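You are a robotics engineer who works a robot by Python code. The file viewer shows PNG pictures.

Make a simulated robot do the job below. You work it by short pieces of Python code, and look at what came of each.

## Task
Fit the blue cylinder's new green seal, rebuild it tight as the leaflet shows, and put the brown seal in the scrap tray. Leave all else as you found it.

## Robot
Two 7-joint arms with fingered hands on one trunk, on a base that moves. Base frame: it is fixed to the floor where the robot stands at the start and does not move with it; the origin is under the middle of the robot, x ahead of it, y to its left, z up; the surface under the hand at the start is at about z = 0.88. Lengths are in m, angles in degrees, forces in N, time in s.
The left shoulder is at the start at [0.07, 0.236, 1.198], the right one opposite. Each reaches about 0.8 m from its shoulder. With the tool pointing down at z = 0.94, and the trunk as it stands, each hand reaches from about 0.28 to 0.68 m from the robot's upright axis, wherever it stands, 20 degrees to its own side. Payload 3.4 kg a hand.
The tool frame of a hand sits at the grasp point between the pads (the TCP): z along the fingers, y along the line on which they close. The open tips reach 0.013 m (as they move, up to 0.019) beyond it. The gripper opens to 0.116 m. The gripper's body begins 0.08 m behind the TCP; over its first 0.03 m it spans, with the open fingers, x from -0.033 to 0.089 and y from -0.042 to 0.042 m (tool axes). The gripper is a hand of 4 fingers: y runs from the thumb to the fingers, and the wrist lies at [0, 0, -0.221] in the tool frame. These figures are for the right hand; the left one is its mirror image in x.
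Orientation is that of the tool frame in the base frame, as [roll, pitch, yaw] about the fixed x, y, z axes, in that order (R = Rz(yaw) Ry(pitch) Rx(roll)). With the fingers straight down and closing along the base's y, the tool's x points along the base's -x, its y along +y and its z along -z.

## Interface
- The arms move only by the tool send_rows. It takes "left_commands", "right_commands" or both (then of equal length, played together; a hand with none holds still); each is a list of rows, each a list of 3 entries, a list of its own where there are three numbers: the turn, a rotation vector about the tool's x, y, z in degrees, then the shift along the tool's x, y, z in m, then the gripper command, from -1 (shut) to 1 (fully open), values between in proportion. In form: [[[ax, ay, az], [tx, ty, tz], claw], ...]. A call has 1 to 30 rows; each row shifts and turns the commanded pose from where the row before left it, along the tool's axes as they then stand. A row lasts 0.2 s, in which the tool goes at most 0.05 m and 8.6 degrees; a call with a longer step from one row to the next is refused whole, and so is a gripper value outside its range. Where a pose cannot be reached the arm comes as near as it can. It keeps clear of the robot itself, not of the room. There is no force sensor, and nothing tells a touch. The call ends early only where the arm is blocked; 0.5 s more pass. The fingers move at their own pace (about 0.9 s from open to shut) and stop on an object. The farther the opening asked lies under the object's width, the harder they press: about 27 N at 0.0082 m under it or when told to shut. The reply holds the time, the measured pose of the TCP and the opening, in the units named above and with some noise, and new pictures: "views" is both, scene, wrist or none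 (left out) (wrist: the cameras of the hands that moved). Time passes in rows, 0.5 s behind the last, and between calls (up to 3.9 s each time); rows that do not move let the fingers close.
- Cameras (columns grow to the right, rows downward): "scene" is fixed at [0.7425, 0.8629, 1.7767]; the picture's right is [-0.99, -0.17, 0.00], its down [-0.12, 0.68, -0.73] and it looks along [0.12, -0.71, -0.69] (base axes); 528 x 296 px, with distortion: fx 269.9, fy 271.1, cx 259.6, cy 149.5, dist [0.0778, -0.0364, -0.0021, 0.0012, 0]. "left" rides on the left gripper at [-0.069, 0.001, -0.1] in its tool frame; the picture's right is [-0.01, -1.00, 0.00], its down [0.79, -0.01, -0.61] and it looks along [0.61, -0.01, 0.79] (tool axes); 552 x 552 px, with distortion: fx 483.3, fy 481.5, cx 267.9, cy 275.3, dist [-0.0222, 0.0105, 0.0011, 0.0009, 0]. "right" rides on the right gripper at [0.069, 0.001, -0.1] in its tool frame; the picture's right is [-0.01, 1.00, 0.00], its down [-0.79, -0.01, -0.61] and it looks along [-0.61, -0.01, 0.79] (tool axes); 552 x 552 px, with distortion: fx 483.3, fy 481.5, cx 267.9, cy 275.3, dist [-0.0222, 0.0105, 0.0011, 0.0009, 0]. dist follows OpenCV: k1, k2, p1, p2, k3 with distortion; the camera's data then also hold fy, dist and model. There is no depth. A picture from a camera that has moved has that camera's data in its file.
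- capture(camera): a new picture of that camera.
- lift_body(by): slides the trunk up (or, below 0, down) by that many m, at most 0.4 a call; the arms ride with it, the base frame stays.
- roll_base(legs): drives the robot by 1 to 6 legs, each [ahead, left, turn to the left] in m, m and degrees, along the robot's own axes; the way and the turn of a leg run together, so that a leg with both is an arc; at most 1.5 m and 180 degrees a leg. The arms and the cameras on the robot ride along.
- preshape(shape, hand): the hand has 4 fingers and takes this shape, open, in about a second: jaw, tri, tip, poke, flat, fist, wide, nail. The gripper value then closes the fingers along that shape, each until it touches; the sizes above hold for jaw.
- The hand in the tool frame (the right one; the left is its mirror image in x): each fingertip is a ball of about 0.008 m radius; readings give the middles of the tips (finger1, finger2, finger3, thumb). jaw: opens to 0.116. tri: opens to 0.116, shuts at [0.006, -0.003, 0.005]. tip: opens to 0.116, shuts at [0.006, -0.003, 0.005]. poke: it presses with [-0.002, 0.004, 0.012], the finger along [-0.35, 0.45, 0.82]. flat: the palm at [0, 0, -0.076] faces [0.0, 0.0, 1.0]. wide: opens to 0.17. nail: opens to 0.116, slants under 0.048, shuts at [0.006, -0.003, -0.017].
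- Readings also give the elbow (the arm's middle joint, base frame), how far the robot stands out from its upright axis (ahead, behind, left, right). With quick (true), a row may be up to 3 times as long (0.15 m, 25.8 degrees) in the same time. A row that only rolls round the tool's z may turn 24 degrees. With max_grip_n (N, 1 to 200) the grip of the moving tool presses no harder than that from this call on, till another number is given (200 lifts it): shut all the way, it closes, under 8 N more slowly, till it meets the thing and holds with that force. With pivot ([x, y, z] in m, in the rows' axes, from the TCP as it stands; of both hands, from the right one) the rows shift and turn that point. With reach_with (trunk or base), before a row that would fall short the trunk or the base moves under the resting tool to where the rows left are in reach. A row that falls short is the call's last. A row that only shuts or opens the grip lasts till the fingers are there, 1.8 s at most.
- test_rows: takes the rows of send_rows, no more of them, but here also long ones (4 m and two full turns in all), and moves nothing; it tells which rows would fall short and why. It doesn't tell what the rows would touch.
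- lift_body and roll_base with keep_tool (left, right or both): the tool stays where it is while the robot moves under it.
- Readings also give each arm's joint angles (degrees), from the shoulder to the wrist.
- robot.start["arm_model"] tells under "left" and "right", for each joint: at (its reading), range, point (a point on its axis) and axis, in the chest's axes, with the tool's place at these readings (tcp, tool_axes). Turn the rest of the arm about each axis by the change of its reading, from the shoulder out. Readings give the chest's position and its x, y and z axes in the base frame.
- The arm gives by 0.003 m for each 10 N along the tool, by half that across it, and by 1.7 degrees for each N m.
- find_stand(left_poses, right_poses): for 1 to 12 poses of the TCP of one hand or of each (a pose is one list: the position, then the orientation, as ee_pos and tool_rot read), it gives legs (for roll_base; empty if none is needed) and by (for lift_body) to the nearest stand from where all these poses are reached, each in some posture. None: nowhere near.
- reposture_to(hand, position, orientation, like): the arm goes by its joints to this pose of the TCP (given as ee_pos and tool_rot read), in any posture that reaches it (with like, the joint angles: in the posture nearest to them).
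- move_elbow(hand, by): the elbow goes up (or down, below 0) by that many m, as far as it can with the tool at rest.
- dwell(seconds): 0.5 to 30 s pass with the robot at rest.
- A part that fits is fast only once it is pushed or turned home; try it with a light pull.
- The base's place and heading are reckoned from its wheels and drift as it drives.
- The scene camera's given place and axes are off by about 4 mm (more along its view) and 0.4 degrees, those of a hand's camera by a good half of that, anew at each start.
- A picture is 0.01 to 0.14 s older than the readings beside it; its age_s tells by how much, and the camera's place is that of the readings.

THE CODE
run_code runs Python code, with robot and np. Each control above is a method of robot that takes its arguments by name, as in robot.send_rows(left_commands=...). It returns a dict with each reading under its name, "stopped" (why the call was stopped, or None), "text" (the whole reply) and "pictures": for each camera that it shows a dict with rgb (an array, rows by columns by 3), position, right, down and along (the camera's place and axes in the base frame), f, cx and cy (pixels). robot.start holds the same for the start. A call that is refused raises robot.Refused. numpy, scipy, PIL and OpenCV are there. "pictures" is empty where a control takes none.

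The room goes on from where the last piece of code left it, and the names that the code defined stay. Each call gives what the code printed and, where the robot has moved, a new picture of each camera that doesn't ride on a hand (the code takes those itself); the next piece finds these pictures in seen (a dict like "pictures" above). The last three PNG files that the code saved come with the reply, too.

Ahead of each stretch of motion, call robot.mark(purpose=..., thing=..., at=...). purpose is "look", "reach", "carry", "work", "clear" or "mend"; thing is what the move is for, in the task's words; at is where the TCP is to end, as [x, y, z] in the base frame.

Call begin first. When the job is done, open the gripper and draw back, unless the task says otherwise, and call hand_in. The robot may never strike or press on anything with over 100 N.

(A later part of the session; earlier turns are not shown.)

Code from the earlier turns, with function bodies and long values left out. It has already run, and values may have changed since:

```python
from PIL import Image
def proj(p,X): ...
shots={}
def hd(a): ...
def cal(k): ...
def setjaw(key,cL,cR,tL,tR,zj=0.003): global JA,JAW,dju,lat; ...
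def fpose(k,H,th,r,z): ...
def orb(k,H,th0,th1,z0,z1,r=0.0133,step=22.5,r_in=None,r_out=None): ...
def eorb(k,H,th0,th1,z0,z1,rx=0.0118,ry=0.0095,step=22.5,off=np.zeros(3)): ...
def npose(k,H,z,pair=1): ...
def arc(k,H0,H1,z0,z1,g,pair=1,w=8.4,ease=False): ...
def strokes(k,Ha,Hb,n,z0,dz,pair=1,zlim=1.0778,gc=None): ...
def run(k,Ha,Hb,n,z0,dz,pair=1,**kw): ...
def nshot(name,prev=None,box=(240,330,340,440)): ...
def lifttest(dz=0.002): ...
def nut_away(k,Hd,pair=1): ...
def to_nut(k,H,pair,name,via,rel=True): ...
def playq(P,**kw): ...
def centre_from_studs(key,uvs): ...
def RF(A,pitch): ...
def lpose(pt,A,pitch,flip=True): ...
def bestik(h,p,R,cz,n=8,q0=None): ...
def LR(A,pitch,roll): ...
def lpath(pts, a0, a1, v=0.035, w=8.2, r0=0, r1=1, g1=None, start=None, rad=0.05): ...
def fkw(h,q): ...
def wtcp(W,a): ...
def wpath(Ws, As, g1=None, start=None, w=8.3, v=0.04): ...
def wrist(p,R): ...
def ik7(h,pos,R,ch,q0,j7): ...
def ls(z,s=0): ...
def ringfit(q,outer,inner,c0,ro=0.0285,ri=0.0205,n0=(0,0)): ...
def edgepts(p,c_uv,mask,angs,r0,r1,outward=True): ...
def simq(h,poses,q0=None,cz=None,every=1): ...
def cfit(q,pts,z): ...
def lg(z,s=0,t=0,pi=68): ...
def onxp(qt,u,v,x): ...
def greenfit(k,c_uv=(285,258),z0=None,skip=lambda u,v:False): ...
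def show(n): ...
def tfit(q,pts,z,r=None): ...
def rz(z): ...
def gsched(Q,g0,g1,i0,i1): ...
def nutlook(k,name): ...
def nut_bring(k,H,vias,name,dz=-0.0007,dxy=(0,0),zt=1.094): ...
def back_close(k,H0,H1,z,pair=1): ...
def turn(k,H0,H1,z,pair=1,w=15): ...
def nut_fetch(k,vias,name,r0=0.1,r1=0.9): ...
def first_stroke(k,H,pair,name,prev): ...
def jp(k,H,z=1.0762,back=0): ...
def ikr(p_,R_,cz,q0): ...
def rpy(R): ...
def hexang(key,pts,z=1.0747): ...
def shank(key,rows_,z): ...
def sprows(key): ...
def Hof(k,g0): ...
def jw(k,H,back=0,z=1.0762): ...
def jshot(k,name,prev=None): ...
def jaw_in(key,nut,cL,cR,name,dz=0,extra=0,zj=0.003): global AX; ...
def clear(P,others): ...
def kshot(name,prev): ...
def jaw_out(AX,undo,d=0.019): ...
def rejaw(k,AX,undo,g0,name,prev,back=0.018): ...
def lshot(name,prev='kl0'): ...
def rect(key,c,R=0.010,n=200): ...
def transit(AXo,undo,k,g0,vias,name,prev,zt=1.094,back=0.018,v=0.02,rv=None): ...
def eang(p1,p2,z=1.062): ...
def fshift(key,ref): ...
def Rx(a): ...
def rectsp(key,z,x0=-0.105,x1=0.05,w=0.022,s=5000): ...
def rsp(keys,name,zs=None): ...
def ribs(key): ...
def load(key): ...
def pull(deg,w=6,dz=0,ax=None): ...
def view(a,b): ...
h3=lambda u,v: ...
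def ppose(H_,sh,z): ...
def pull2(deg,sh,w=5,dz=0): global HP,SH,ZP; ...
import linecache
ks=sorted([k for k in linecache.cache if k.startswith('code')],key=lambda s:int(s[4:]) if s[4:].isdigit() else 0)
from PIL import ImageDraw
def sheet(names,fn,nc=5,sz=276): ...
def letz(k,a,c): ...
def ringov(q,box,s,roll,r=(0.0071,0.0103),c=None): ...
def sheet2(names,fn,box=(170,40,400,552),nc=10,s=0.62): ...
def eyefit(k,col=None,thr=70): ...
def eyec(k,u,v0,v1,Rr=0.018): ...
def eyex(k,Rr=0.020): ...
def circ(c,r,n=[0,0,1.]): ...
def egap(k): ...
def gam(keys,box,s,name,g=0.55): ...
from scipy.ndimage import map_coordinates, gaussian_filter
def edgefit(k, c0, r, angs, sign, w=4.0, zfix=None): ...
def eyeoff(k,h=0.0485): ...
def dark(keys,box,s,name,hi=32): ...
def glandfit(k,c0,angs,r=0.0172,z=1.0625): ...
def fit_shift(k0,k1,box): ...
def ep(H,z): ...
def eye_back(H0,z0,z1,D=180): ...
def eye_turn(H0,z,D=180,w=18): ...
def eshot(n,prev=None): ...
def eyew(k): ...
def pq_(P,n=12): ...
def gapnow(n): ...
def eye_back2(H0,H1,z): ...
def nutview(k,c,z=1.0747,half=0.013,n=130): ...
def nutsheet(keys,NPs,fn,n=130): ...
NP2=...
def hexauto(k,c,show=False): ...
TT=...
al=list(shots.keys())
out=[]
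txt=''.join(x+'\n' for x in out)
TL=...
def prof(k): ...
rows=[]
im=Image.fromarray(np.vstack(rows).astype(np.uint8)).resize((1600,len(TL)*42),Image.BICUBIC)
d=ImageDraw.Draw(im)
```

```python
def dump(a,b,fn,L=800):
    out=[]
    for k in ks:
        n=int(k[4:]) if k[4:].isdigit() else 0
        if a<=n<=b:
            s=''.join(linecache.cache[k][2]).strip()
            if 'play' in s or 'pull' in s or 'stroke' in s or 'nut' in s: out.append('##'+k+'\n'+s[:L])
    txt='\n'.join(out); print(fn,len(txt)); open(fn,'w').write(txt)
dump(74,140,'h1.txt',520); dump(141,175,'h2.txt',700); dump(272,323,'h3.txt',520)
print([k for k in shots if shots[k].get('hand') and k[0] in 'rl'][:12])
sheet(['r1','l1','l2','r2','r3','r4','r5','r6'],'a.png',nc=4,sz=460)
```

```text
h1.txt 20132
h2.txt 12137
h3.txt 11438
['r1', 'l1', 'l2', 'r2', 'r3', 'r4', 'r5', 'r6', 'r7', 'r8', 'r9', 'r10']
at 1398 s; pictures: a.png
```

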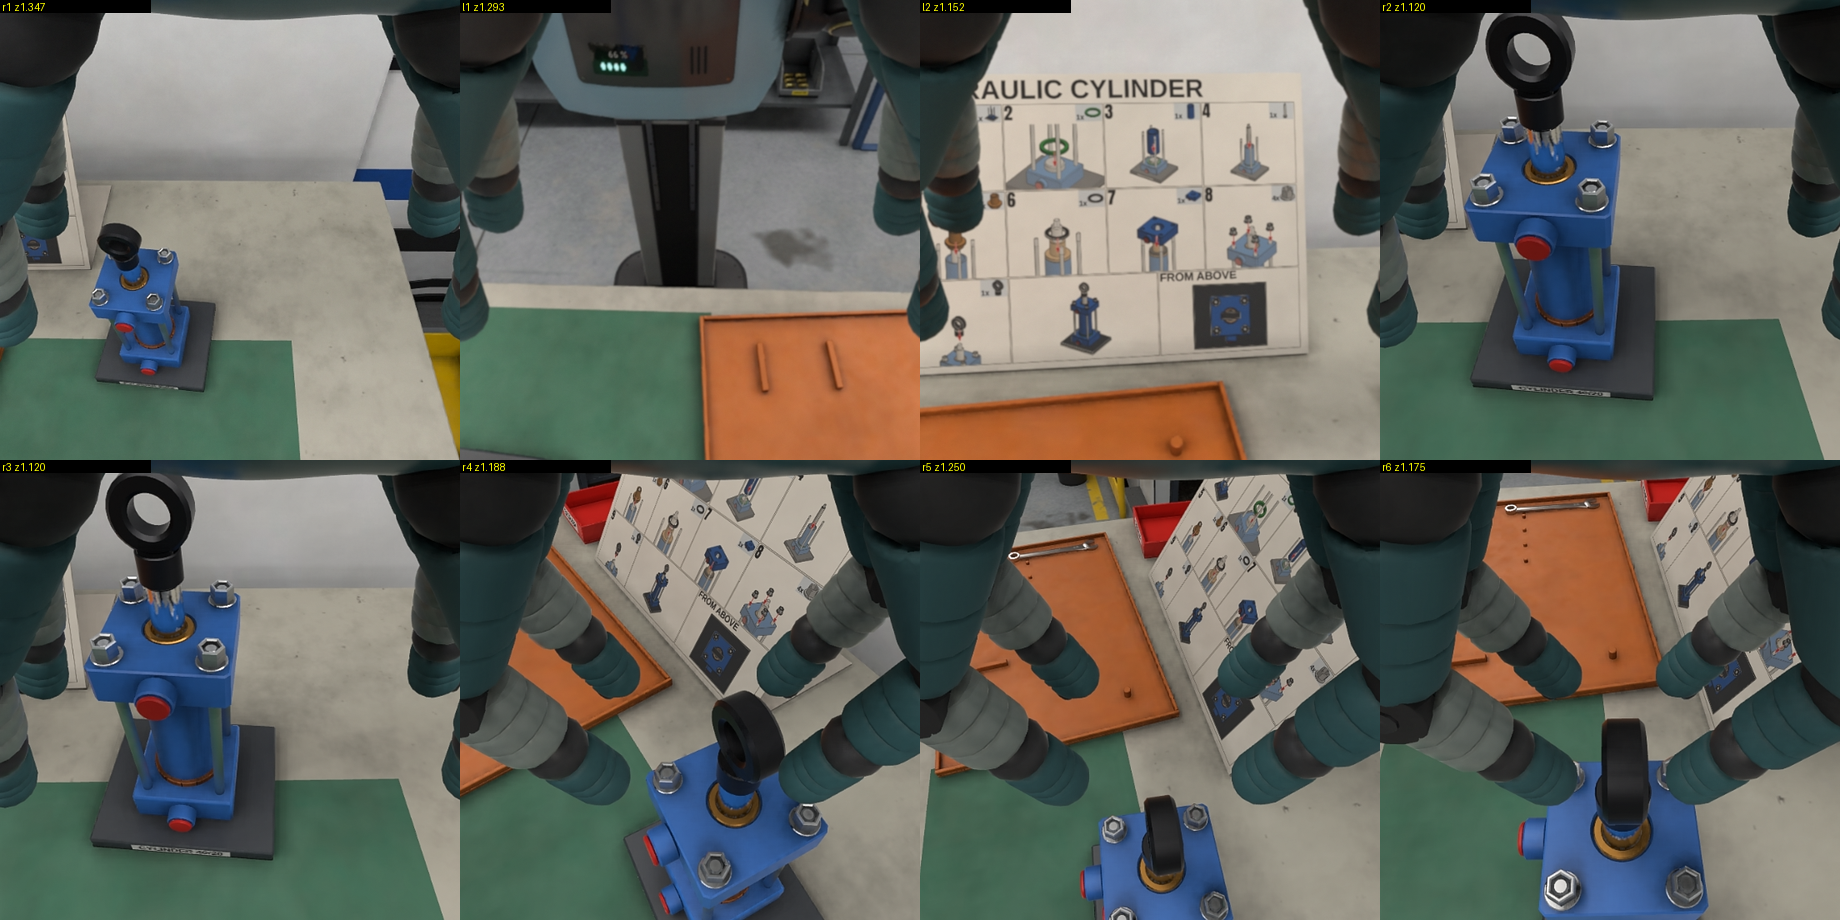

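View /workdir/runs/start0/h1.txt

```text
    60	p1=cmd['right'][0]+[0.0023,0.0021,0]
    61	play(right=path('right',[dict(p=p1-[0,0,0.005],n=2)])); shot('right','r60',save=False); shot('left','l40',save=False)
    62	play(right=path('right',[dict(p=p1-[0,0,0.012],n=4,ease=False)])); tips(); shot('right','r61',save=False); shot('left','l41',save=False)
    63	side(['r60','r61'],(230,40,340,170),4,'a.png'); side(['l40','l41'],(310,225,430,305),5,'b.png')
    64	##code84
    65	p1=cmd['right'][0]+[-0.0008,-0.0013,0]
    66	play(right=path('right',[dict(p=p1,n=2)])); shot('right','r62',save=False); shot('left','l42',save=False)
    67	side(['r61','r62'],(230,40,340,170),4,'a.png'); side(['l41','l42'],(310,225,430,305),5,'b.png')
    68	##code85
    69	RINGW=lambda: cmd['right'][0]+cmd['right'][1]@RING
    70	RING=cmd['right'][1].T@(nutp('NR',cmd['right'][0][2])-cmd['right'][0]); print(RING)
    71	def ringrow(p):
    72	    g=p['rgb'].astype(float).mean(2); return g
    73	for i in range(4):
    74	    play(right=spin('right',nutp('NR',0),8,0,w=1.4),quiet=True); p=shot('left','l43',save=False); shot('right','r63',save=False)
    75	    col=p['rgb'].astype(float).mean(2)[235:270,332:340].mean(1); top=235+np.argmax(col<col[:5].mean()*0.85); print(i,top)
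    76	    if top>252: break
    77	report('right'); tips()
    78	side([
    79	##code86
    80	p0,R0=cmd['right']; RING=np.array([-0.1048,0.0016,0.0061])   # ring's underside centre in the tool frame
    81	rw=p0+R0@RING; print(rw)
    82	hh=CY+240-180-SPA
    83	R1=RH('right',hh,-2.6)
    84	rw1=rw+0.00105*hd(hh+90)-0.0012*hd(hh)+[0,0,0.0012]
    85	play(right=path('right',[dict(p=rw1-R1@RING,R=R1,n=3)])); shot('right','r64',save=False); shot('left','l44',save=False)
    86	side(['r63','r64'],(230,40,340,170),4,'a.png'); side(['l43','l44'],(310,225,470,305),4,'b.png')
    87	##code87
    88	play(right=path('right',[dict(p=cmd['right'][0]-[0,0,0.003],n=3,ease=False)])); shot('right','r65',save=False); shot('left','l45',save=False)
    89	side(['r64','r65'],(230,40,340,170),4,'a.png'); side(['l44','l45'],(310,225,470,305),4,'b.png')
    90	##code88
    91	mark('mend','spanner, to take it by the other end',RIB_GRASP[0])
    92	p0,R0=cmd['right']
    93	PARK=(uw(0.58,0.64,1.02),RH('left',-85,25))
    94	PL=curve('left',[uw(0.56,0.42,1.07),PARK[0]],PARK[1],v=0.04)
    95	PR=path('right',[dict(p=p0+[-0.004,-0.003,0.02],v=0.007)])
    96	play(left=PL,right=PR); shot('right','r66',save=False)
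    97	Rr_=RIB_GRASP[1]
    98	PR=curve('right',[uw(0.51,0.12,1.11),RIB_GRASP[0]+[0,0,0.07],RIB_GRASP[0]+[0,0,0.016]],Rr_,v=0.03,w=6,r0=0.05,r1=0.8)
    99	play(right=PR); tips(); shot('right','r67',save=False)
   100	side(['r58','r66','r67'],(2
   101	##code89
   102	play(right=path('right',[dict(p=RIB_GRASP[0]-[0,0,0.0003],v=0.006),dict(g=G(0.026),n=1)])); sync('right'); p=shot('right','r68',save=False); p['aim']=cmd['right']
   103	crop(p,(200,400,400,552),5,'a.png',grid=10); crop(p,(230,40,340,170),3,'b.png',grid=10)
   104	p0,R0=cmd['right']; hs=heading('right'); print(hs)
   105	pg2=p0+(0.1057-0.056)*hd(hs+1); R2=RH('right',hs+181)
   106	P=path('right',[dict(p=p0+[0,0,0.03],n=2)]); P+=spin('right',P[-1][0],181,start=P[-1],w=23); P+=path('right',[dict(p=pg2+[0,0,0.03],n=2),dict(p=pg2,n=2)],start=P[-1
   107	##code90
   108	mark('reach','spanner, by its ring end',pg2)
   109	P=path('right',[dict(p=p0+[0,0,0.035],n=3)]); P+=spin('right',P[-1][0],181,start=P[-1],w=23)
   110	play(right=P)
   111	rd(robot.lift_body(by=-0.12,keep_tool='both')); print(last['stopped'],last['chest position']); sync('left'); sync('right')
   112	P=path('right',[dict(p=pg2+[0,0,0.03],R=R2,n=3)]); test('right',P+path('right',[dict(p=pg2,n=2)],start=P[-1]))
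   113	play(right=P); sync('right'); p=shot('right','r69',save=False); p['aim']=cmd['right']; crop(p,(190,30,390,552),2,'a.png',grid=10)
   114	##code92
   115	pg2=pg2+0.008*hd(hs); pg2[2]=0.9008
   116	play(right=path('right',[dict(p=pg2,R=R2,g=G(0.022),v=0.008)])); shot('right','r70',save=False)
   117	play(right=path('right',[dict(g=-1,n=1)]),max_grip_n=6); tips(); shot('right','r71',save=False)
   118	RIB_GRASP2=(pg2.copy(),R2.copy())
   119	mark('carry','spanner',nutp('NR',1.073)+0.088*hd(168))
   120	play(right=path('right',[dict(p=pg2+[0,0,0.02],v=0.007)])); tips(); shot('right','r72',save=False)
   121	side(['r70','r71','r72'],(200,50,380,552),2,'a.png')
   122	##code94
   123	q=toolcam('right',shots['r72']); zt=0.002
   124	J={n:ontz(q,u,v,zt) for n,(u,v) in dict(tL=(255.5,90.3),tR=(291.7,84.2),cL=(265,110.8),cR=(302.3,104.3)).items()}
   125	for n,x in J.items(): print(n,(x*1000).round(1))
   126	dj=(J['tL']+J['tR']-J['cL']-J['cR'])/2; print(np.linalg.norm(dj),np.degrees(np.arctan2(dj[1],-dj[0])),np.linalg.norm(J['cL']-J['cR']),np.linalg.norm(J['tL']-J['tR']))
   127	JA=np.degrees(np.arctan2(dj[1],-dj[0])); dju=dj/np.linalg.norm(dj)
   128	JAW=((J['cL']+J['cR'])/2+0.00375*dju)*[1,1,0]; print(JAW)
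   129	ZS=1.0745
   130	def jaw_pose(
   131	##code95
   132	def jaw_off(key,nut_uv,cL,cR,zj=None):
   133	    p=shots[key]; q=toolcam('right',p); t,R=best(p)
   134	    zj=0.003 if zj is None else zj
   135	    n_=ontz(q,*nut_uv,t[2]-1.0747); j=(ontz(q,*cL,zj)+ontz(q,*cR,zj))/2+0.00375*dju
   136	    d=(n_-j)*[1,1,0]; lat=np.array([dju[1],-dju[0],0]); print('nut-jaw along',(d@dju*1000).round(1),'left',(d@lat*1000).round(2),'jaw',j.round(4)); return d@dju,d@lat,j*[1,1,0]
   137	al,la,JAW=jaw_off('r73',(268.3,67),(262.5,113),(298.7,106.5))
   138	p0,R0=cmd['right']; lat=np.array([dju[1],-dju[0],0]); print(lat)
   139	mark('
   140	##code96
   141	p0,R0=cmd['right']
   142	play(right=path('right',[dict(p=p0+R0@(dju*0.0145),n=5,ease=False)])); sync('right',False); tips(); p=shot('right','r75',save=False); p['aim']=cmd['right']
   143	crop(p,(230,50,330,140),7,'a.png',grid=10)
   144	##code97
   145	AX=(cmd['right'][0]+cmd['right'][1]@JAW); print(AX-nutp('NR',AX[2]))
   146	def defl(h='right'): 
   147	    p,R=meas(h); print('  tool-frame err mm',(cmd[h][1].T@(p-cmd[h][0])*1000).round(1),'deg',Rot.from_matrix(cmd[h][1].T@R).as_rotvec(degrees=True).round(1),'tips y',[round(t[1]*1000,1) for t in last[h+'_fingertips']],'z',[round(t[2]*1000,1) for t in last[h+'_fingertips']])
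   148	play(right=spin('right',AX,6,w=2),quiet=True); defl(); shot('right','r76',save=False)
   149	play(right=spin('right',AX,6,w=2),quiet=True); defl(); shot('right',
   150	##code98
   151	play(right=spin('right',AX,5,w=2),quiet=True); defl(); shot('right','r78',save=False)
   152	play(right=spin('right',AX,5,w=2),quiet=True); defl(); p=shot('right','r79',save=False)
   153	over(cal('r79'),[hexa('NR',1.0747,0),hexa('NL',1.0747,0),sq(0.04,1.062),sq(0.075,0.889),sq(0.04,0.921)],(150,20,470,460),3,'a.png',grid=20)
   154	##code99
   155	for i in range(3):
   156	    play(right=spin('right',AX,14,0.00005,w=4),quiet=True); defl()
   157	p=shot('right','r80',save=False)
   158	over(cal('r80'),[hexa('NR',1.0747,56),hexa('NL',1.0747,0),sq(0.04,1.062)],(190,20,400,440),2,'a.png',grid=20)
   159	##code100
   160	NANG={'NR':58,'FR':0,'NL':0,'FL':0}
   161	def jaw_out(AX,undo):
   162	    P=spin('right',AX,undo,w=3); p,R,g=P[-1]
   163	    return P+path('right',[dict(p=p+R@(-dju*0.024),n=3,ease=False)],start=P[-1])
   164	def jaw_shot(k,name):
   165	    sync('right',False); p=shot('right',name,save=False); p['aim']=cmd['right']; crop(p,(230,45,330,135),8,'a.png',grid=10)
   166	    print('pred nut',proj(cal(name),nutp(k,1.0747)).round(1))
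   167	JAW=np.array([-0.0894,0.0022,0]); ZS=1.0757
   168	mark('clear','near right nut',cmd['right'][0])
   169	P=jaw_out(AX,-2.5)
   170	p1,R1=jaw_pose('FR
   171	##code101
   172	a0,l0,_=jaw_off('r74',(267.3,74),(260.8,113),(298,107))
   173	def jaw_in(key,nut,cL,cR,name):
   174	    global AX
   175	    al,la,j=jaw_off(key,nut,cL,cR); p0,R0=cmd['right']
   176	    la=la-l0-0.0003; al=al-a0+0.0145
   177	    P=path('right',[dict(p=p0+R0@(lat*la),n=2),dict(p=p0+R0@(lat*la+dju*al),n=5,ease=False)])
   178	    play(right=P,quiet=True); defl(); sync('right',False); p=shot('right',name,save=False); p['aim']=cmd['right']; crop(p,(230,60,330,140),5,'a.png',grid=10)
   179	    AX=cmd['right'][0]+cmd['right'][1]@j
   180	mark('work','loosen the far right
   181	##code102
   182	AX=(AX+nutp('FR',AX[2]))/2
   183	for d in (15,15,15):
   184	    play(right=spin('right',AX,d,0.00005,w=3.8),quiet=True); defl()
   185	shot('right','r83',save=False); NANG['FR']=39
   186	mark('clear','far right nut',cmd['right'][0])
   187	play(right=jaw_out(AX,-2.5),quiet=True)
   188	JAW=np.array([-0.0903,0.0023,0])
   189	p1,R1=jaw_pose('NL',CY+210,0.016,ZS); pm,_=jaw_pose('NL',CY+210,0.036,ZS+0.004)
   190	mark('reach','near left nut',p1)
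   191	play(right=jaw_path([cyl(0,-0.075,1.092),cyl(-0.075,-0.06,1.092),cyl(-0.078,0.0,1.09),pm+R1@JAW,p1+R1@JAW],R1,v=0.02,r1=0.8));
   192	##code103
   193	def jaw_in(key,nut,cL,cR,name,dz=0,extra=0):
   194	    global AX
   195	    al,la,j=jaw_off(key,nut,cL,cR); p0,R0=cmd['right']; p0=p0+[0,0,dz]
   196	    la=la-l0-0.0003; al=al-a0+0.0145+extra
   197	    P=path('right',[dict(p=p0+R0@(lat*la),n=2),dict(p=p0+R0@(lat*la+dju*al),n=5,ease=False)])
   198	    play(right=P,quiet=True); defl(); sync('right',False); p=shot('right',name,save=False); p['aim']=cmd['right']; crop(p,(230,60,330,140),5,'a.png',grid=10)
   199	    AX=cmd['right'][0]+cmd['right'][1]@j
   200	mark('work','loosen the near left nut with the spanner
   201	##code104
   202	AX=(AX+nutp('NL',AX[2]))/2
   203	for d in (15,30):
   204	    play(right=spin('right',AX,d,0.00005,w=3.8),quiet=True); defl()
   205	NANG['NL']=39
   206	mark('clear','near left nut',cmd['right'][0])
   207	play(right=jaw_out(AX,-2.5),quiet=True); p=shot('right','r86',save=False); crop(p,(230,45,330,140),5,'a.png',grid=10)
   208	JAW=np.array([-0.0878,0.0017,0]); ZS=1.0762
   209	p1,R1=jaw_pose('FL',CY+150,0.016,ZS); pm,_=jaw_pose('FL',CY+150,0.034,ZS+0.004)
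   210	P=jaw_path([cyl(-0.065,0.04,1.092),cyl(-0.04,0.07,1.092),pm+R1@JAW,p1+R1@JAW],R1,v=0.02,r1=0.85); print(l
   211	##code107
   212	for n in ['ik','rd','meas','sync','RH','seg','torows','path','report','play','test','shot','mark','G','tips','chest','hd','spin','still','tcp_for','camplace','heading','curve','nutp','jaw_off','defl','jaw_out','jaw_shot','jaw_path','jaw_in','cal','best','toolcam','over','crop','side','onz','tri','t3','hexa','circ','sq','cyl','uw','eye_regrip','eye_stroke','aim']:
   213	    try: print(inspect.getsource(globals()[n]))
   214	    except Exception as e: print(n,'nosrc')
   215	##code108
   216	for n in ['ik','fk_chest','rd','meas','sync','tt','RH','seg','torows','path','report','play','test','shot']:
   217	    try: print(inspect.getsource(globals()[n]))
   218	    except Exception as e: print(n,'nosrc')
   219	print(NUT,a0,l0,dju,lat,list(shots.keys()))
   220	##code112
   221	sync('right',False); sync('left',False)
   222	zj=np.array([0,0,ZS])
   223	pS,RS=jaw_pose('FL',CY+151,0.026)
   224	mark('reach','far-left nut with the spanner',pS)
   225	R1=RH('right',-50)
   226	P=jaw_path([nutp('NL',ZS+0.012)+0.036*hd(CY+175),nutp('NL',ZS+0.014)+0.036*hd(CY+110),nutp('FL',ZS+0.010)+0.030*hd(CY+140)],R1,v=0.012,r1=1.0)
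   227	print(len(P),[ (p.round(3)) for p,R,g in P[::3]])
   228	test('right',P)
   229	##code113
   230	play(right=P)
   231	r=rd(robot.lift_body(by=-0.21,keep_tool='both')); print(r['stopped'],r['chest position'])
   232	sync('right'); sync('left'); report('right'); report('left')
   233	P=jaw_path([pS+RS@JAW],RS,v=0.006,w=6,r1=1.0)
   234	print(len(P)); test('right',P)
   235	##code120
   236	g0=np.array([0.6868,-0.0775,0])-0.074*hd(SPH)
   237	mark('mend','fallen spanner',g0+[0,0,0.873])
   238	rd(robot.preshape(shape='nail',hand='right')); grip['right']=1.0; sync('right')
   239	P=curve('right',[[0.625,-0.085,1.06],g0+[0,0,0.98],g0+[0,0,0.895]],RH('right',SPH),G(0.024),v=0.03,r1=0.7)
   240	play(right=P); sync('right',False); p=shot('right','r89'); p['aim']=cmd['right']; tips()
   241	##code121
   242	p0,R0=cmd['right']; p1=p0+R0@[0,0.0006,0]; R1=Rz(-0.5)@R0
   243	play(right=path('right',[dict(p=[p1[0],p1[1],0.879],R=R1,n=2),dict(p=[p1[0],p1[1],0.872],n=2)])); tips(); sync('right'); p=shot('right','r90'); p['aim']=cmd['right']
   244	##code122
   245	p0,R0=cmd['right']; RB=np.array([0.670,0.1655,0]); R1=RH('right',71.4)
   246	P=path('right',[dict(p=p0-[0,0,0.001],n=1),dict(g=-1,n=1),dict(p=p0+[0,0,0.006],n=1),dict(p=p0+[0,0,0.014],n=1),dict(p=p0+[0,0,0.022],n=1)])
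   247	P2=curve('right',[p0+[0,0.03,0.032],RB+[0,-0.015,0.903],RB+[0,0,0.887]],R1,v=0.035,r0=0.05,r1=0.85,start=P[-1],rad=0.015)
   248	print(len(P2)); test('right',P+P2)
   249	play(right=P,max_grip_n=5); tips(); p=shot('right','r91',n=1)
   250	Ty=np.abs(np.array(last['right_fingertips'])[:,1])
   251	if Ty.min()>0.0078:
   252	    mark('mend','s
   253	##code124
   254	p0,R0=cmd['right']
   255	mark('mend','fallen spanner',[p0[0],p0[1],0.868])
   256	play(right=path('right',[dict(g=G(0.024),p=[p0[0],p0[1],0.888],n=2),dict(p=[p0[0],p0[1],0.874],n=2),dict(p=[p0[0],p0[1],0.868],n=2)])); tips(); sync('right'); p=shot('right','r92',save=False); p['aim']=cmd['right']
   257	side(['r90','r92'],(150,50,430,420),3,'a.png')
   258	##code125
   259	p0,R0=cmd['right']
   260	play(right=path('right',[dict(p=[p0[0],p0[1],0.8695],n=1),dict(g=-1,n=4)][:1])+[(np.array([p0[0],p0[1],0.8695]),R0,-1.0)]*4,max_grip_n=6); tips(); p=shot('right','r93',n=2)
[326 lines total]
```

View /workdir/runs/start0/h2.txt

```text
     1	##code142
     2	mark('work','far-left nut',nutp('FL',1.076))
     3	p0,R0=cmd['right']; j0=p0+R0@JAW; j1=j0+R0@(dju*0.0242+lat*0.0001)+[0,0,0.0012]; R1=Rz(-1.0)@R0
     4	P=[]
     5	for f,fz in ((0.2,1),(0.42,1),(0.62,1),(0.82,1),(1,1)):
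     6	    R=Rz(-1.0*min(1,f/0.62))@R0; j=j0+(j1-j0)*f; j[2]=j1[2]; P.append((j-R@JAW,R,-1.0))
     7	play(right=P); defl(); sync('right',False); p=shot('right','r104',save=False); p['aim']=cmd['right']; crop(p,(220,60,330,140),8,'a.png',grid=10)
     8	AX=cmd['right'][0]+cmd['right'][1]@JAW; print(AX,nutp('FL',0))
     9	##code143
    10	p0,R0=cmd['right']; p1=p0+R0@(dju*0.001); AX=p1+R0@JAW
    11	P=spin('right',AX,28.5,w=3,start=(p1,R0,-1.0))
    12	play(right=P); defl(); sync('right',False); p=shot('right','r105'); p['aim']=cmd['right']; crop(p,(220,60,330,140),8,'a.png',grid=10)
    13	##code144
    14	NANG['FL']=24
    15	pR=np.array([0.6703,0.1655,0.9012])-0.002*hd(71.4); RR=RH('right',71.4)
    16	mark('carry','spanner to the ribs',pR)
    17	P=spin('right',AX,-3.5,w=3.5); p,R,g=P[-1]
    18	P+=path('right',[dict(p=p-R@dju*0.004+[0,0,0.006],n=1),dict(p=p-R@dju*0.007+[0,0,0.016],n=1)],start=P[-1])
    19	p=P[-1][0]
    20	P+=curve('right',[p+[-0.015,0.06,0.005],[0.655,0.07,1.03],pR+[0,-0.01,0.04],pR],RR,v=0.022,w=7.5,r0=0.08,r1=0.85,start=P[-1],rad=0.03)
    21	print(len(P))
    22	for p,R,g in P[::2]: print(p.round(3),(p+R@JAW).round(3))
    23	play(right=P); tips(); sync('right',False); p=shot('right','r106'); p['aim']=cmd['right']
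    24	##code145
    25	p0,R0=cmd['right']; RIB_GRASP3=(p0+R0@[0,0.002,0],R0.copy())
    26	mark('clear','spanner',p0+[0,0,0.22])
    27	play(right=[(p0,R0,G(0.018)),(p0,R0,G(0.03)),(p0+[0,0,0.008],R0,G(0.036)),(p0+[0,0,0.025],R0,G(0.045))],quiet=True); sync('right',False); p=shot('right','ribs_placed'); p['aim']=cmd['right']
    28	r=rd(robot.lift_body(by=0.2)); print(r['stopped'],r['chest position'])
    29	r=rd(robot.preshape(shape='flat',hand='right')); grip['right']=1.0; sync('right'); sync('left'); tips(); report('right'); shot('right','r107')
    30	##code146
    31	F1=np.array([0.0185,0.0315,0.0160])
    32	def fpose(k,H,th,r,z): R=RH('right',H); return nutp(k,z)+r*hd(th)-R@F1,R
    33	H=140; p1,R1=fpose('NL',H,H,0.0185,1.0728)
    34	mark('reach','near-left nut',p1)
    35	P=curve('right',[p1+[0,0.01,0.045],p1],R1,v=0.035,r1=0.85,rad=0.03)
    36	play(right=P); tips(); sync('right'); p=shot('right','r108',save=False); p['aim']=cmd['right']
    37	q=cal('r108'); over(q,[hexa('NL',1.0747,39),circ(cmd['right'][0]+R1@F1,0.008,Rcam(q))],(60,300,300,552),4,'a.png')
    38	##code147
    39	F1=np.array([0.0185,0.0323,0.0150])
    40	def orb(k,H,th0,th1,z0,z1,r=0.0133,step=22.5,r_in=None,r_out=None):
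    41	    n=max(1,int(np.ceil(abs(th1-th0)/step))); P=[]
    42	    for i in range(1,n+1):
    43	        f=i/n; rr=r
    44	        if r_in and i==1: rr=(r+r_in)/2
    45	        if r_out and i==n: rr=r_out
    46	        P.append((*fpose(k,H,th0+(th1-th0)*f,rr,z0+(z1-z0)*f),grip['right']))
    47	    return P
    48	mark('work','near-left nut',cmd['right'][0])
    49	P=[(*fpose('NL',H,H-10,0.0133,1.0728),1.0)]+orb('NL',H,H-10,H+10,1.0728,1.0728,step=10)
    50	play(right=P); defl(); sync('right',False); p=shot('right','r109',save=False); p['aim']=cmd['right']
    51	q=cal('r109'); over(q,[hexa('NL',1.0747,39)],(60,340,260,552),4,'a.png')
    52	##code148
    53	P=[(*fpose('NL',H,H+12,0.0120,1.0724),1.0)]+orb('NL',H,H+12,H+32,1.0724,1.0724,r=0.012,step=10)
    54	play(right=P); defl(); sync('right',False); p=shot('right','r110',save=False); p['aim']=cmd['right']
    55	q=cal('r110'); over(q,[hexa('NL',1.0747,39)],(60,340,260,552),4,'a.png')
    56	##code149
    57	P=orb('NL',H,H+32,H+360,1.0724,1.0744,r=0.012,step=22.5)
    58	play(right=P); defl(); sync('right',False); p=shot('right','r111',save=False); p['aim']=cmd['right']
    59	q=cal('r111'); over(q,[hexa('NL',1.0747,39),circ(nutp('NL',1.0747+0.0025),0.0075),circ(nutp('NL',1.073),0.003)],(60,340,260,552),5,'a.png')
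    60	##code150
    61	crop(shots['r109'],(115,410,210,505),9,'a.png',grid=5); a=Image.open('a.png').copy(); crop(shots['r111'],(104,409,199,504),9,'a.png',grid=5); b=Image.open('a.png')
    62	W=Image.new('RGB',(a.width*2,a.height)); W.paste(a,(0,0)); W.paste(b,(a.width,0)); W.save('a.png')
    63	p=shot('left','l49',save=False); p['aim']=cmd['left']; c=proj(cal('l49'),nutp('NL',1.07))[0]; print(c); u,v=c.astype(int); crop(p,(u-50,v-50,u+50,v+40),9,'b.png',grid=10)
    64	##code151
    65	def eorb(k,H,th0,th1,z0,z1,rx=0.0118,ry=0.0095,step=22.5,off=np.zeros(3)):
    66	    n=max(1,int(np.ceil(abs(th1-th0)/step))); R=RH('right',H); P=[]
    67	    for i in range(1,n+1):
    68	        f=i/n; t=np.radians(th0+(th1-th0)*f)
    69	        P.append((nutp(k,z0+(z1-z0)*f)+off+rx*np.cos(t)*hd(H)+ry*np.sin(t)*hd(H+90)-R@F1,R,grip['right']))
    70	    return P
    71	P=eorb('NL',H,0,22.5,1.0725,1.072)+eorb('NL',H,22.5,360,1.072,1.073)
    72	play(right=P); defl(); sync('right',False); p=shot('right','r112',save=False); p['aim']=cmd['right']
    73	side(['r111','r112'],(104,409,199,504),9,'a.png')
    74	##code153
    75	p0,R0=cmd['right']; p1=p0-hd(H)*0.0305
    76	mark('mend','cylinder, let it down gently',p1)
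    77	play(right=path('right',[dict(p=p1,n=12)])); defl(); sync('right',False); p=shot('right','r113',save=False); p['aim']=cmd['right']
    78	q=cal('r113'); over(q,[hexa('NL',1.0747,39),sq(0.04,1.062),circ(cyl(0,0,1.062),0.016)],(0,200,352,552),3,'a.png')
    79	p=shot('left','l51',save=False); p['aim']=cmd['left']; side(['l49','l51'],(280,210,430,420),5,'b.png')
    80	##code154
    81	p0,R0=cmd['right']; R1=RH('right',85); pa=tcp_for(nutp('NL',0),R1,1,0)+[0,0,1.135]
    82	mark('reach','near-left nut',pa-[0,0,0.0575])
    83	play(right=curve('right',[p0+[0,0,0.03],pa],R1,v=0.02,r0=0.25,rad=0.015),quiet=True)
    84	rd(robot.preshape(shape='tri',hand='right')); grip['right']=1.0; sync('right',False)
    85	play(right=path('right',[dict(g=G(0.024),n=1),dict(p=pa-[0,0,0.04],n=3)])); sync('right'); p=shot('right','r114',save=False); p['aim']=cmd['right']
    86	q=cal('r114'); over(q,[hexa('NL',1.0747,0),circ(nutp('NL',1.073),0.003),sq(0.04,1.062),circ(cyl(0,0,1.062),0.016)],(150,300,420,552),4,'a.png')
    87	##code155
    88	NP={k:nutp(k,0) for k in NUT}
    89	d=onz(q,287.5,406.3,1.073)-nutp('NL',1.073); print(d); NP['NL']=NP['NL']+d*0.7
    90	def npose(k,H,z,pair=1): R=RH('right',H); return tcp_for(NP[k],R,pair,0)+[0,0,z],R
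    91	def arc(k,H0,H1,z0,z1,g,pair=1,w=8.4,ease=False):
    92	    n=int(np.ceil(abs(H1-H0)/w)); wt=np.ones(n)
    93	    if ease: wt=np.r_[0.5,np.ones(n-1),0.5]
    94	    return [(*npose(k,H0+(H1-H0)*f,z0+(z1-z0)*f,pair),g) for f in np.cumsum(wt)/wt.sum()]
    95	GO,GC=G(0.021),G(0.008)
    96	mark('work','near-left nut',npose('NL',98,1.0778)[0])
    97	P=path('right',[dict(p=npose('NL',98,1.0778)[0],R=RH('right',98),g=GO,n=3),dict(g=GC,n=1)])+[(*npose('NL',98,1.0778),GC)]+arc('NL',98,168,1.0778,1.078,GC)
    98	play(right=P,max_grip_n=8); defl(); sync('r
    99	##code156
   100	GO=G(0.022)
   101	def strokes(k,Ha,Hb,n,z0,dz,pair=1,wt=14,wr=19,zmin=1.0778):
   102	    # start closed at Hb; each stroke: open, swing back to Ha, close, turn to Hb
   103	    P=[]; z=z0
   104	    for i in range(n):
   105	        za,zb=max(z,zmin),max(z+dz,zmin)
   106	        P+=[(*npose(k,Hb,za,pair),GO)]+arc(k,Hb,Ha,za,za,GO,pair,w=wr,ease=True)+[(*npose(k,Ha,za,pair),GC)]*2+arc(k,Ha,Hb,za,zb,GC,pair,w=wt,ease=True); z+=dz
   107	    return P
   108	P=strokes('NL',48,168,1,1.0776,0.00042); print(len(P))
   109	def playq(P,**kw):
   110	    a=dict(right_commands=torows('right',P)); t=robot.test_rows(**a)['text']
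   111	    if 'fall short' in t: print(t); raise RuntimeError('short')
   112	    return play(right=P,check=False,quiet=True,quick=True,**kw)
   113	playq(P[:10]); 
   114	##code157
   115	def playq(P,**kw):
   116	    return play(right=P,check=False,quiet=True,quick=True,**kw)
   117	def run(k,Ha,Hb,n,z0,dz,pair=1,**kw):
   118	    z=z0
   119	    for i in range(n):
   120	        playq(strokes(k,Ha,Hb,1,z,dz,pair,**kw)); z+=dz
   121	        T=np.array(last['right_fingertips'])*1000; a=(0,3) if pair==1 else (1,2); e=cmd['right'][1].T@(meas('right')[0]-cmd['right'][0])*1000
   122	        print(i,'tips',T[a,1].round(1),T[a,2].round(1),'err',e.round(1),last['time_s'])
   123	        if T[a[0],1]-T[a[1],1]<19 or np.abs(e).max()>3.5: print('odd'); break
   124	    return z
   125	zz=run('NL',48,168,3,1.0778,0.00042); p=shot('right','r118',save=False); side(['r115','r117','r118'],(240,330,340,440),5,'a.png')
   126	##code158
   127	sync('right'); p0,R0=cmd['right']; print(p0-npose('NL',168,zz)[0], heading('right'))
   128	shots['r118']['aim']=cmd['right']; q=cal('r118'); print(onz(q,289.3,388.5,1.073)-NP['NL'], [ (proj(toolcam('right',shots['r118']),[0.019,0,z])) for z in (0.002,0.005)])
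   129	p1=npose('NL',168,zz)[0]
   130	play(right=[(p1+[0,0,0.001],R0,GC),(p1+[0,0,0.002],R0,GC)]); defl(); p=shot('right','r119',save=False); side(['r118','r119'],(240,330,340,440),6,'a.png')
   131	##code159
   132	def strokes(k,Ha,Hb,n,z0,dz,pair=1,zlim=1.0778,gc=None):
   133	    P=[]; z=z0; gc=GC if gc is None else gc; D=Hb-Ha
   134	    for i in range(n):
   135	        za,zb=max(z,zlim),max(z+dz,zlim)
   136	        P+=[(*npose(k,Hb+np.sign(D)*0.7,za,pair),GO)]
   137	        P+=[(*npose(k,Hb-D*f,za,pair),GO) for f in (0.09,0.295,0.5,0.705,0.91)]+[(*npose(k,Ha-np.sign(D)*0.7,za,pair),G(0.017))]
   138	        P+=[(*npose(k,Ha,za,pair),gc)]
   139	        P+=[(*npose(k,Ha+D*f,za+(zb-za)*f,pair),gc) for f in (0.06,0.22,0.395,0.57,0.745,0.915,1.0)]; z+=dz
   140	    return P
   141	def run(k,Ha,Hb,n,z0,dz,pair=1,**kw):
   142	    z=z0
   143	    while n>0:
   144	        m=min(2,n); playq(strokes(k,Ha,Hb,m,z,dz,pair,**kw)); z+=dz*m; n-=m; o=cmd['right'][0]; sync('right',False)
   145	     
   146	##code160
   147	def lifttest(dz=0.002):
   148	    p0,R0=cmd['right']; play(right=[(p0+[0,0,dz/2],R0,grip['right']),(p0+[0,0,dz],R0,grip['right'])],quiet=True); defl()
   149	zz=run('NL',48,168,2,1.0790,0.0004); lifttest(); nshot('r121','r120')
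   150	##code163
   151	NG={}
   152	def nut_away(k,Hd,pair=1):
   153	    p0,R0=cmd['right']; R1=RH('right',Hd); p1=tcp_for(NS[k],R1,pair,0)+[0,0,0.8938]
   154	    mark('carry','nut to the mat',p1)
   155	    P=path('right',[dict(p=p0+[0,0,0.004],n=1),dict(p=p0+[0,0,0.012],n=1)])
   156	    out=(NP[k]-C)/np.linalg.norm(NP[k]-C)
   157	    via={'NL':[p0+[0,0,0.02]+0.03*out],'NR':[p0+[0,0,0.02]+0.05*hd(190)],'FL':[p0+[0,0,0.025]+0.07*hd(110)],'FR':[p0+[0,0,0.025]+0.06*hd(230),cyl(-0.11,-0.07,1.09)]}[k]
   158	    P+=curve('right',via+[p1+[0,0,0.07],p1],R1,v=0.035,w=8.3,r0=0.1,r1=0.9,start=P[-1],rad=0.035)
   159	    play(right=P); defl(); sync('right',False); p=shot('right','nut_'+k,save=False); p['aim']=cmd['right']; crop(p,(160,200,420,460),3,'a.png',grid=10); NG[k]=(
   160	##code164
   161	SH=NP['NL']-nutp('NL',0)
   162	for k in ('FL','FR','NR'): NP[k]=nutp(k,0)+SH
   163	def to_nut(k,H,pair,name,via,rel=True):
   164	    p0,R0=cmd['right']; p1,R1=npose(k,H,1.093,pair); mark('reach',k+' nut',npose(k,H,1.0778,pair)[0])
   165	    P=[(p0,R0,G(0.022)),(p0+[0,0,0.008],R0,G(0.024))]
   166	    dH=H-heading('right') if abs(H-heading('right'))<179 else None
   167	    P+=curve('right',[p0+[0,0,0.06]]+via+[p1+[0,0,0.03],p1],R1,v=0.04,w=8.3,r0=0.08,r1=0.92,start=P[-1],rad=0.03)
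   168	    play(right=P); sync('right',False); p=shot('right',name,save=False); p['aim']=cmd['right']; q=cal(name)
   169	    u,v=proj(q,NP[k]+[0,0,1.073])[0].astype(int); over(q,[circ(NP[k]+[0,0,1.073],0.003)],(u-60,v-60,u+60,v+60),7,'a.png'); print('pred',proj(q,N
   170	##code165
   171	NP['FL']=NP['FL']+0.0005*hd(57)-0.0003*hd(-33)
   172	mark('work','far-left nut',npose('FL',78,1.0778)[0])
   173	P=path('right',[dict(p=npose('FL',-33,1.0778)[0],g=GO,n=2)])+[(*npose('FL',-33,1.0778),GC)]+arc('FL',-33,12,1.0778,1.0778,GC,w=6)
   174	play(right=P,max_grip_n=8); defl(); sync('right',False); nshot('r124','r115')
   175	##code166
   176	P=[(*npose('FL',12,1.0770),GO),(*npose('FL',25,1.0766),GO)][:1]+arc('FL',12,27,1.077,1.0764,GO)+[(*npose('FL',27,1.0760),G(0.004)),(*npose('FL',27,1.0755),G(0.004))]+arc('FL',27,67,1.0755,1.0755,G(0.004),w=5)
   177	play(right=P,max_grip_n=22); defl(); sync('right',False); nshot('r125','r124')
   178	##code167
   179	def playq(P,**kw):
   180	    return play(right=P,check=False,quiet=True,quick=True,max_grip_n=8,**kw)
   181	test('right',[(*npose('FL',H,1.0778),GO) for H in (60,50,40,30,20,10,0,-10,-20,-30,-42)][::1]) if False else None
   182	zz=run('FL',-42,78,2,1.0754,0.0004); nshot('r126','r124')
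   183	##code170
   184	nut_away('FL',78)
   185	##code171
   186	to_nut('FR',50,-1,'r130',[np.array([0.575,-0.10,1.08]),np.array([0.655,-0.265,1.13])])
   187	##code172
   188	NP['FR']=NP['FR']+0.0004*hd(-40)
   189	mark('work','far-right nut',npose('FR',168,1.0778,-1)[0])
   190	P=path('right',[dict(p=npose('FR',50,1.0772,-1)[0],g=GO,n=2)])+[(*npose('FR',49,1.077,-1),G(0.006))]+arc('FR',49,89,1.077,1.077,G(0.006),-1,w=7)
   191	play(right=P,max_grip_n=13); defl(); sync('right',False); nshot('r131',box=(230,200,340,320))
   192	##code173
   193	play(right=arc('FR',89,168,1.0773,1.0778,G(0.006),-1,w=16,ease=True),quick=True,check=False,quiet=True); sync('right',False)
   194	zz=run('FR',48,168,6,1.0757,0.00042,pair=-1); nshot('r132','r131',box=(230,200,340,320))
```

View /workdir/runs/start0/h3.txt

```text
     1	##code272
     2	hs,Rh=HEAD_SET
     3	mark('clear','gland',np.r_[xy,1.14])
     4	play(right=[(np.r_[xy,1.035],Rg,-1),(np.r_[xy,1.035],Rg,G(0.05))],quiet=True)
     5	mark('reach','head',hs)
     6	P=path('right',[dict(p=np.r_[xy,1.06],n=2,ease=False)])
     7	Q=curve('right',[np.r_[xy,1.15],np.array([0.56,-0.29,1.13]),np.r_[hs[:2],0.99],hs],Rh,v=0.04,rad=0.03,r0=0.2,r1=0.8,start=P[-1])
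     8	n=len(Q); Q=[(p_,R_,G(0.05+0.046*np.clip((i-3)/(n-9),0,1))) for i,(p_,R_,g_) in enumerate(Q)]
     9	play(right=P+Q); sync('right')
    10	p=shot('right','hd1',save=False); p['aim']=cmd['right'];
    11	##code273
    12	p1=cmd['right'][0]+Rh@[0,0.0024,0.0005]
    13	play(right=[(p1,Rh,G(0.088)),(p1,Rh,-1)],max_grip_n=200); tips('right')
    14	hg=HEAD_GRASP[0]
    15	mark('carry','head',hg)
    16	P=[(p1+[0,0,0.003],Rh,-1)]; P+=curve('right',[p1+[0,0,0.12],np.array([0.56,-0.29,1.16]),np.r_[hg[:2],1.175],np.r_[hg[:2],1.14]],Rh,v=0.035,rad=0.03,start=P[-1])
    17	play(right=P); sync('right'); defl('right')
    18	p=shot('right','hd2',save=False); p['aim']=cmd['right']; side(['head_held','hd2'],(60,150,520,552),2,'a.png')
    19	p=shot('left','hd2l',save=False); p['aim']=cmd['left
    20	##code274
    21	xy=(hg+Rh@[0,-0.0020,0])[:2]
    22	play(right=path('right',[dict(p=np.r_[xy,1.128],n=2),dict(p=np.r_[xy,1.097],v=0.012)])); defl('right')
    23	p=shot('right','hd3',save=False); p['aim']=cmd['right']; crop(p,(60,150,520,552),3,'a.png',grid=10)
    24	p=shot('left','hd3l',save=False); p['aim']=cmd['left']; crop(p,(225,230,345,345),8,'b.png',grid=10)
    25	##code275
    26	q=toolcam('right',shots['hd3']); zt_=best(shots['hd3'])[0][2]
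    27	H_=np.array([ontz(q,u,v,-0.005) for u,v in ((168.5,204),(381,202.5),(130,406.5),(419.5,403.5))]); print((H_*1000).round(1),(H_.mean(0)*1000).round(1))
    28	print('rod top',tfit(q,[(259.5,267),(281,251),(302,267),(281,283.5)],zt_-1.110),'shoulder',tfit(q,[(247,303),(314.5,303),(281,330),(256,321),(305,321)],zt_-1.095))
    29	xy=(cmd['right'][0]+Rh@[0,-0.0007,0])[:2]
    30	mark('work','head',np.r_[xy,1.056])
    31	play(right=[(np.r_[xy,z],Rh,-1) for z in (1.096,1.093,1.090,1.087
    32	##code276
    33	play(right=[(np.r_[xy,z],Rh,-1) for z in (1.080,1.076,1.071,1.065,1.060,1.056,1.053)]); defl('right')
    34	p=shot('right','hd4',save=False); p['aim']=cmd['right']; side(['head_held','hd4'],(60,150,520,552),2,'a.png')
    35	p=shot('left','hd4l',save=False); p['aim']=cmd['left']; crop(p,(225,230,345,345),8,'b.png',grid=10)
    36	##code277
    37	q=cal('hd4')
    38	for k,uv in dict(NR=(163.5,175.5),NL=(388,174.5),FR=(119,387),FL=(436,383.5)).items():
    39	    X=onz(q,*uv,1.073); print(k,X.round(4),((X-NP[k])[:2]*1000).round(1))
    40	q=cal('head_held')
    41	for k,uv in dict(NR=(172,172.5),NL=(397,171.5),FR=(131,384),FL=(448,379.5)).items():
    42	    X=onz(q,*uv,1.073); print('old',k,X.round(4),((X-NP[k])[:2]*1000).round(1))
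    43	for k in NG:
    44	    v=-NG[k][1][:,0]; print(k,NG[k][0].round(4),round(np.degrees(np.arctan2(v[1],v[0])),1),NG[k][2],NS[k].round(4), np.array(shots['nut_'+k]['tips'])
    45	##code278
    46	def gsched(Q,g0,g1,i0,i1): return [(p_,R_,g0+(g1-g0)*float(np.clip((i-i0)/(i1-i0),0,1))) for i,(p_,R_,g_) in enumerate(Q)]
    47	def nutlook(k,name):
    48	    sync('right',False); defl(); p=shot('right',name,save=False); p['aim']=cmd['right']
    49	    side(['nut_'+k,name],(220,320,360,450) if NG[k][2]==1 else (220,200,360,330),6,'a.png')
    50	mark('clear','head',np.r_[xy,1.12])
    51	play(right=[(np.r_[xy,1.0565],Rh,-1),(np.r_[xy,1.057],Rh,G(0.098))],quiet=True)
    52	k='NR'; p1,R1,pair=NG[k]; mark('reach','nut',p1)
    53	Q=curve('right',[np.r_[xy,1.13]
    54	##code279
    55	def nut_bring(k,H,vias,name,dz=-0.0007,dxy=(0,0),zt=1.094):
    56	    pair=NG[k][2]; p0,R0=cmd['right']; p0=p0+[0,0,dz]+R0@[dxy[0],dxy[1],0]
    57	    play(right=[(p0,R0,G(0.018)),(p0,R0,GC)],max_grip_n=8,quiet=True)
    58	    T=np.array(last['right_fingertips'])*1000; print('tips',T[:,1].round(1))
    59	    p1,R1=npose(k,H,zt,pair); mark('carry','nut',npose(k,H,1.081,pair)[0])
    60	    P=[(p0+[0,0,0.004],R0,GC)]
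    61	    P+=curve('right',[p0+[0,0,0.08]]+vias+[p1+[0,0,0.025],p1],R1,v=0.035,w=8.3,r0=0.05,r1=0.85,start=P[-1],rad=0.035)
    62	    play(right
    63	##code280
    64	k='NR'; R0=cmd['right'][1]; NP[k]=NP[k]+R0@[-0.0005,0.0014,0]; NP[k][2]=0
    65	mark('work','nut',npose(k,258,1.081)[0])
    66	play(right=[(*npose(k,258,z),GC) for z in (1.092,1.089,1.086,1.083,1.081)]); defl()
    67	nshot('n3','n2',box=(230,330,350,460))
    68	p=shot('left','n3l',save=False); crop(p,(265,245,345,305),10,'b.png',grid=10)
    69	##code281
    70	NP[k]=NP[k]+R0@[0.0003,-0.0010,0]; NP[k][2]=0
    71	playq([(*npose(k,258-120*f,1.0806-0.0004*f),GC) for f in (0.04,0.14,0.28,0.43,0.58,0.73,0.87,0.96,1.0)]); sync('right',False); defl()
    72	nshot('n4','n3',box=(230,330,350,460))
    73	p=shot('left','n4l',save=False); side(['n3l','n4l'],(285,255,335,295),14,'b.png')
    74	##code287
    75	def back_close(k,H0,H1,z,pair=1):
    76	    D=H1-H0; n=max(2,int(np.ceil(abs(D)/24)))
    77	    P=[(*npose(k,H0-np.sign(D)*0.7,z,pair),GO)]+[(*npose(k,H0+D*(i+1)/(n+1),z,pair),GO) for i in range(n)]+[(*npose(k,H1+np.sign(D)*0.7,z,pair),G(0.017)),(*npose(k,H1,z,pair),GC)]
    78	    return P
    79	def turn(k,H0,H1,z,pair=1,w=15):
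    80	    n=max(2,int(np.ceil(abs(H1-H0)/w))); return [(*npose(k,H0+(H1-H0)*(i+1)/n,z,pair),GC) for i in range(n)]
    81	playq(back_close('NR',138,198,1.0772)+turn('NR',198,168,1.0772)); sync('right',False); defl(); nshot('n8'
    82	##code288
    83	playq(turn('NR',168,138,1.0772)+back_close('NR',138,258,1.0772)+turn('NR',258,168,1.0772,w=19)); sync('right',False); defl(); nshot('n9','n8',box=(230,330,350,460))
    84	##code289
    85	p=shot('left','n9l',save=False)
    86	p0,R0=cmd['right']
    87	mark('clear','nut',p0+[0,0,0.012])
    88	play(right=[(p0,R0,G(0.028)),(p0+[0,0,0.004],R0,G(0.028)),(p0+[0,0,0.010],R0,G(0.028))]); sync('right',False); defl()
    89	nshot('n10','n9',box=(230,330,350,460))
    90	p=shot('left','n10l',save=False); side(['hd4l','n9l','n10l'],(205,235,355,495),4,'b.png')
    91	##code290
    92	def nut_fetch(k,vias,name,r0=0.1,r1=0.9):
    93	    p1,R1,pair=NG[k]; p1=p1+[0,0,-0.0005]; mark('reach','nut',p1)
    94	    Q=curve('right',vias+[p1+[0,0,0.07],p1],R1,G(0.026),v=0.035,w=8.3,r0=r0,r1=r1,rad=0.035)
    95	    play(right=Q); nutlook(k,name)
    96	p0=cmd['right'][0]
    97	nut_fetch('FR',[p0+0.06*hd(150)+[0,0,0.008]],'m1')
    98	##code291
    99	pf=npose('FR',168,1.155,-1)[0]
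   100	nut_bring('FR',168,[np.array([0.62,-0.165,1.155]),pf],'m2',dz=-0.0004,dxy=(0.0005,0.0007))
   101	##code292
   102	k='FR'; R0=cmd['right'][1]; NP[k]=NP[k]+R0@[0,-0.0012,0]; NP[k][2]=0
   103	mark('work','nut',npose(k,168,1.081,-1)[0])
   104	play(right=[(*npose(k,168,z,-1),GC) for z in (1.092,1.089,1.086,1.083,1.081)]); defl()
   105	nshot('m3','m2',box=(230,215,350,335))
   106	##code293
   107	def first_stroke(k,H,pair,name,prev):
   108	    P=[(*npose(k,H-120*f,1.0806-0.0004*f,pair),GC) for f in (0.04,0.14,0.28,0.43,0.58,0.73,0.87,0.96,1.0)]
   109	    P+=[(*npose(k,H-120,z,pair),GC) for z in (1.0812,1.0824)]
   110	    playq(P); sync('right',False); defl()
   111	    nshot(name,prev,box=(230,215,350,335) if pair<0 else (230,330,350,460))
   112	first_stroke('FR',168,-1,'m4','m3')
   113	##code295
   114	playq(back_close('FR',48,168,1.0772,-1)+turn('FR',168,123,1.0772,-1)); sync('right',False); defl(); nshot('m6','m5',box=(230,215,350,335))
   115	##code296
   116	playq(turn('FR',123,108,1.0772,-1,w=8)); sync('right',False); defl(); nshot('m7','m6',box=(230,215,350,335))
   117	##code297
   118	playq(turn('FR',108,58,1.0772,-1,w=13)); sync('right',False); defl(); nshot('m8','m7',box=(230,215,350,335))
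   119	##code298
   120	playq(turn('FR',58,48,1.0772,-1,w=8)+back_close('FR',48,168,1.0772,-1)+turn('FR',168,118,1.0772,-1,w=13)); sync('right',False); defl(); nshot('m9','m8',box=(230,215,350,335))
   121	##code299
   122	playq(turn('FR',118,108,1.0772,-1,w=5)); sync('right',False); defl(); nshot('m10','m9',box=(230,215,350,335))
   123	##code300
   124	VERT={'NR':23,'FR':18}
   125	p0,R0=cmd['right']; mark('clear','nut',p0+[0,0,0.06])
   126	play(right=[(p0,R0,G(0.024))],quiet=True)
   127	nut_fetch('NL',[p0+[0,0,0.085],np.array([0.63,-0.09,1.14])],'o1',r0=0.15)
   128	##code301
   129	nut_bring('NL',168,[np.array([0.63,-0.08,1.10])],'o2',dz=-0.0005,dxy=(0,-0.0011))
   130	##code302
   131	k='NL'; R0=cmd['right'][1]; NP[k]=NP[k]+R0@[0.0003,-0.0004,0]; NP[k][2]=0
   132	mark('work','nut',npose(k,168,1.081)[0])
   133	play(right=[(*npose(k,168,z),GC) for z in (1.092,1.089,1.086,1.083,1.081)]); defl()
   134	nshot('o3','o2',box=(230,330,350,460))
   135	if meas('right')[0][2]-cmd['right'][0][2]<0.0022: first_stroke('NL',168,1,'o4','o3')
   136	##code304
   137	playq(back_close('NL',48,168,1.0766)+turn('NL',168,116,1.0766,w=13)); sync('right',False); defl(); nshot('o6','o5',box=(230,330,350,460))
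   138	##code305
   139	playq(turn('NL',116,88,1.0766,w=10)); sync('right',False); defl(); nshot('o7','o6',box=(230,330,350,460))
   140	##code306
   141	playq(back_close('NL',88,152,1.0768)+turn('NL',152,114,1.0768,w=13)); sync('right',False); defl(); nshot('o8','o7',box=(230,330,350,460))
   142	##code307
   143	playq(turn('NL',114,52,1.0768,w=13)); sync('right',False); defl(); nshot('o9','o8',box=(230,330,350,460))
   144	##code308
   145	VERT['NL']=20
   146	p0,R0=cmd['right']; mark('clear','nut',p0+[0,0,0.03])
   147	play(right=[(p0,R0,G(0.026))],quiet=True)
   148	nut_fetch('FL',[p0+[0,0,0.04],p0+0.07*hd(130)+[0,0,0.035]],'q1',r0=0.15)
   149	##code309
   150	nut_bring('FL',78,[np.array([0.66,-0.07,1.115]),np.array([0.735,-0.125,1.125])],'q2',dz=-0.0007,dxy=(0.0005,-0.0014))
   151	##code310
   152	k='FL'; R0=cmd['right'][1]; NP[k]=NP[k]+R0@[-0.0012,0.0001,0]; NP[k][2]=0
   153	mark('work','nut',npose(k,78,1.081)[0])
   154	play(right=[(*npose(k,78,z),GC) for z in (1.092,1.089,1.086,1.083,1.081)]); defl()
   155	nshot('q3','q2',box=(230,330,350,460))
   156	if meas('right')[0][2]-cmd['right'][0][2]<0.0022: first_stroke('FL',78,1,'q4','q3')
   157	##code311
   158	NP[k]=NP[k]+R0@[0.0008,-0.0005,0]; NP[k][2]=0
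   159	first_stroke('FL',78,1,'q4','q3')
   160	##code312
   161	z=run('FL',78,-42,11,1.0798,-0.00042,1,zlim=1.0775); nshot('q5','q4',box=(230,330,350,460))
   162	playq(back_close('FL',-42,78,1.0772)+turn('FL',78,-6,1.0772,w=17)); sync('right',False); defl(); nshot('q6','q5',box=(230,330,350,460))
   163	##code313
   164	playq(turn('FL',-6,-42,1.0772,w=13)+back_close('FL',-42,78,1.0772)+turn('FL',78,52,1.0772,w=10)); sync('right',False); defl(); nshot('q7','q6',box=(230,330,350,460))
   165	##code314
   166	playq(turn('FL',52,-4,1.0772,w=13)); sync('right',False); defl(); nshot('q8','q7',box=(230,330,350,460))
   167	##code315
   168	playq(back_close('FL',-4,60,1.0772)+turn('FL',60,-7,1.0772,w=14)); sync('right',False); defl(); nshot('q9','q8',box=(230,330,350,460))
   169	##code316
   170	playq(back_close('FL',-7,40,1.0770)+turn('FL',40,14,1.0770,w=7)); sync('right',False); defl(); nshot('q10','q9',box=(230,330,350,460))
   171	##code317
   172	VERT['FL']=37
   173	for k_ in ['setjaw','jaw_pose','jaw_off','jaw_out','jaw_shot','jaw_path','jaw_in','span_pose','shankfit','scan','prof','rows','nutp','hexa','cyl','RINGW','ringrow','zt']:
   174	    try: print(inspect.getsource(globals()[k_]))
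   175	    except Exception as e: print(k_,e)
   176	for n in ['JAW','JA','ZS','AX','NANG','GAM','dju','lat','NUT','RIBH','RING','SPA','SPR','SPH']: print(n,globals().get(n))
   177	for i in range(56,112):
   178	    k_='r%d'%i
   179	    if k_ in shots:
   180	        p=shots[k_]; v=-p['R'][:,0]; e=p['cmd'][1].T@(p['tcp']-p['
   181	##code321
   182	P=[(*npose('FL',14,1.0765),GO),(*npose('FL',26,1.0760),GO),(*npose('FL',37,1.0757),G(0.017)),(*npose('FL',37,1.0757),-1)]+[(*npose('FL',H,1.0757),-1) for H in (33,27,21,15,10)]
   183	mark('work','nut',npose('FL',10,1.0757)[0])
   184	play(right=P,check=False,quiet=True,quick=True,max_grip_n=22); sync('right',False); defl(); nshot('q11','q10',box=(230,330,350,460))
   185	##code322
   186	p0,R0=cmd['right']; mark('clear','nut',p0+[0,0,0.07])
   187	play(right=[(p0,R0,G(0.012)),(p0,R0,G(0.028))],max_grip_n=8,quiet=True); defl()
   188	mark('reach','spanner',RIB_GRASP3[0])
   189	e=np.array([0.665,-0.13,1.16])
   190	P=curve('right',[p0+[0,0,0.05],p0+[-0.02,0.02,0.075],e],RH('right',-5),v=0.035,rad=0.02,r0=0.3)
   191	p_=shot('right','q12',save=False)
   192	e=np.array([0.70,-0.02,1.19]); P=curve('right',[p0+[0,0,0.06],e],RH('right',35),v=0.035,rad=0.03,r0=0.2)
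   193	play(right=P); sync('right',False)
   194	p=shot('right','top1'); p['aim']=cmd['right']; 
```

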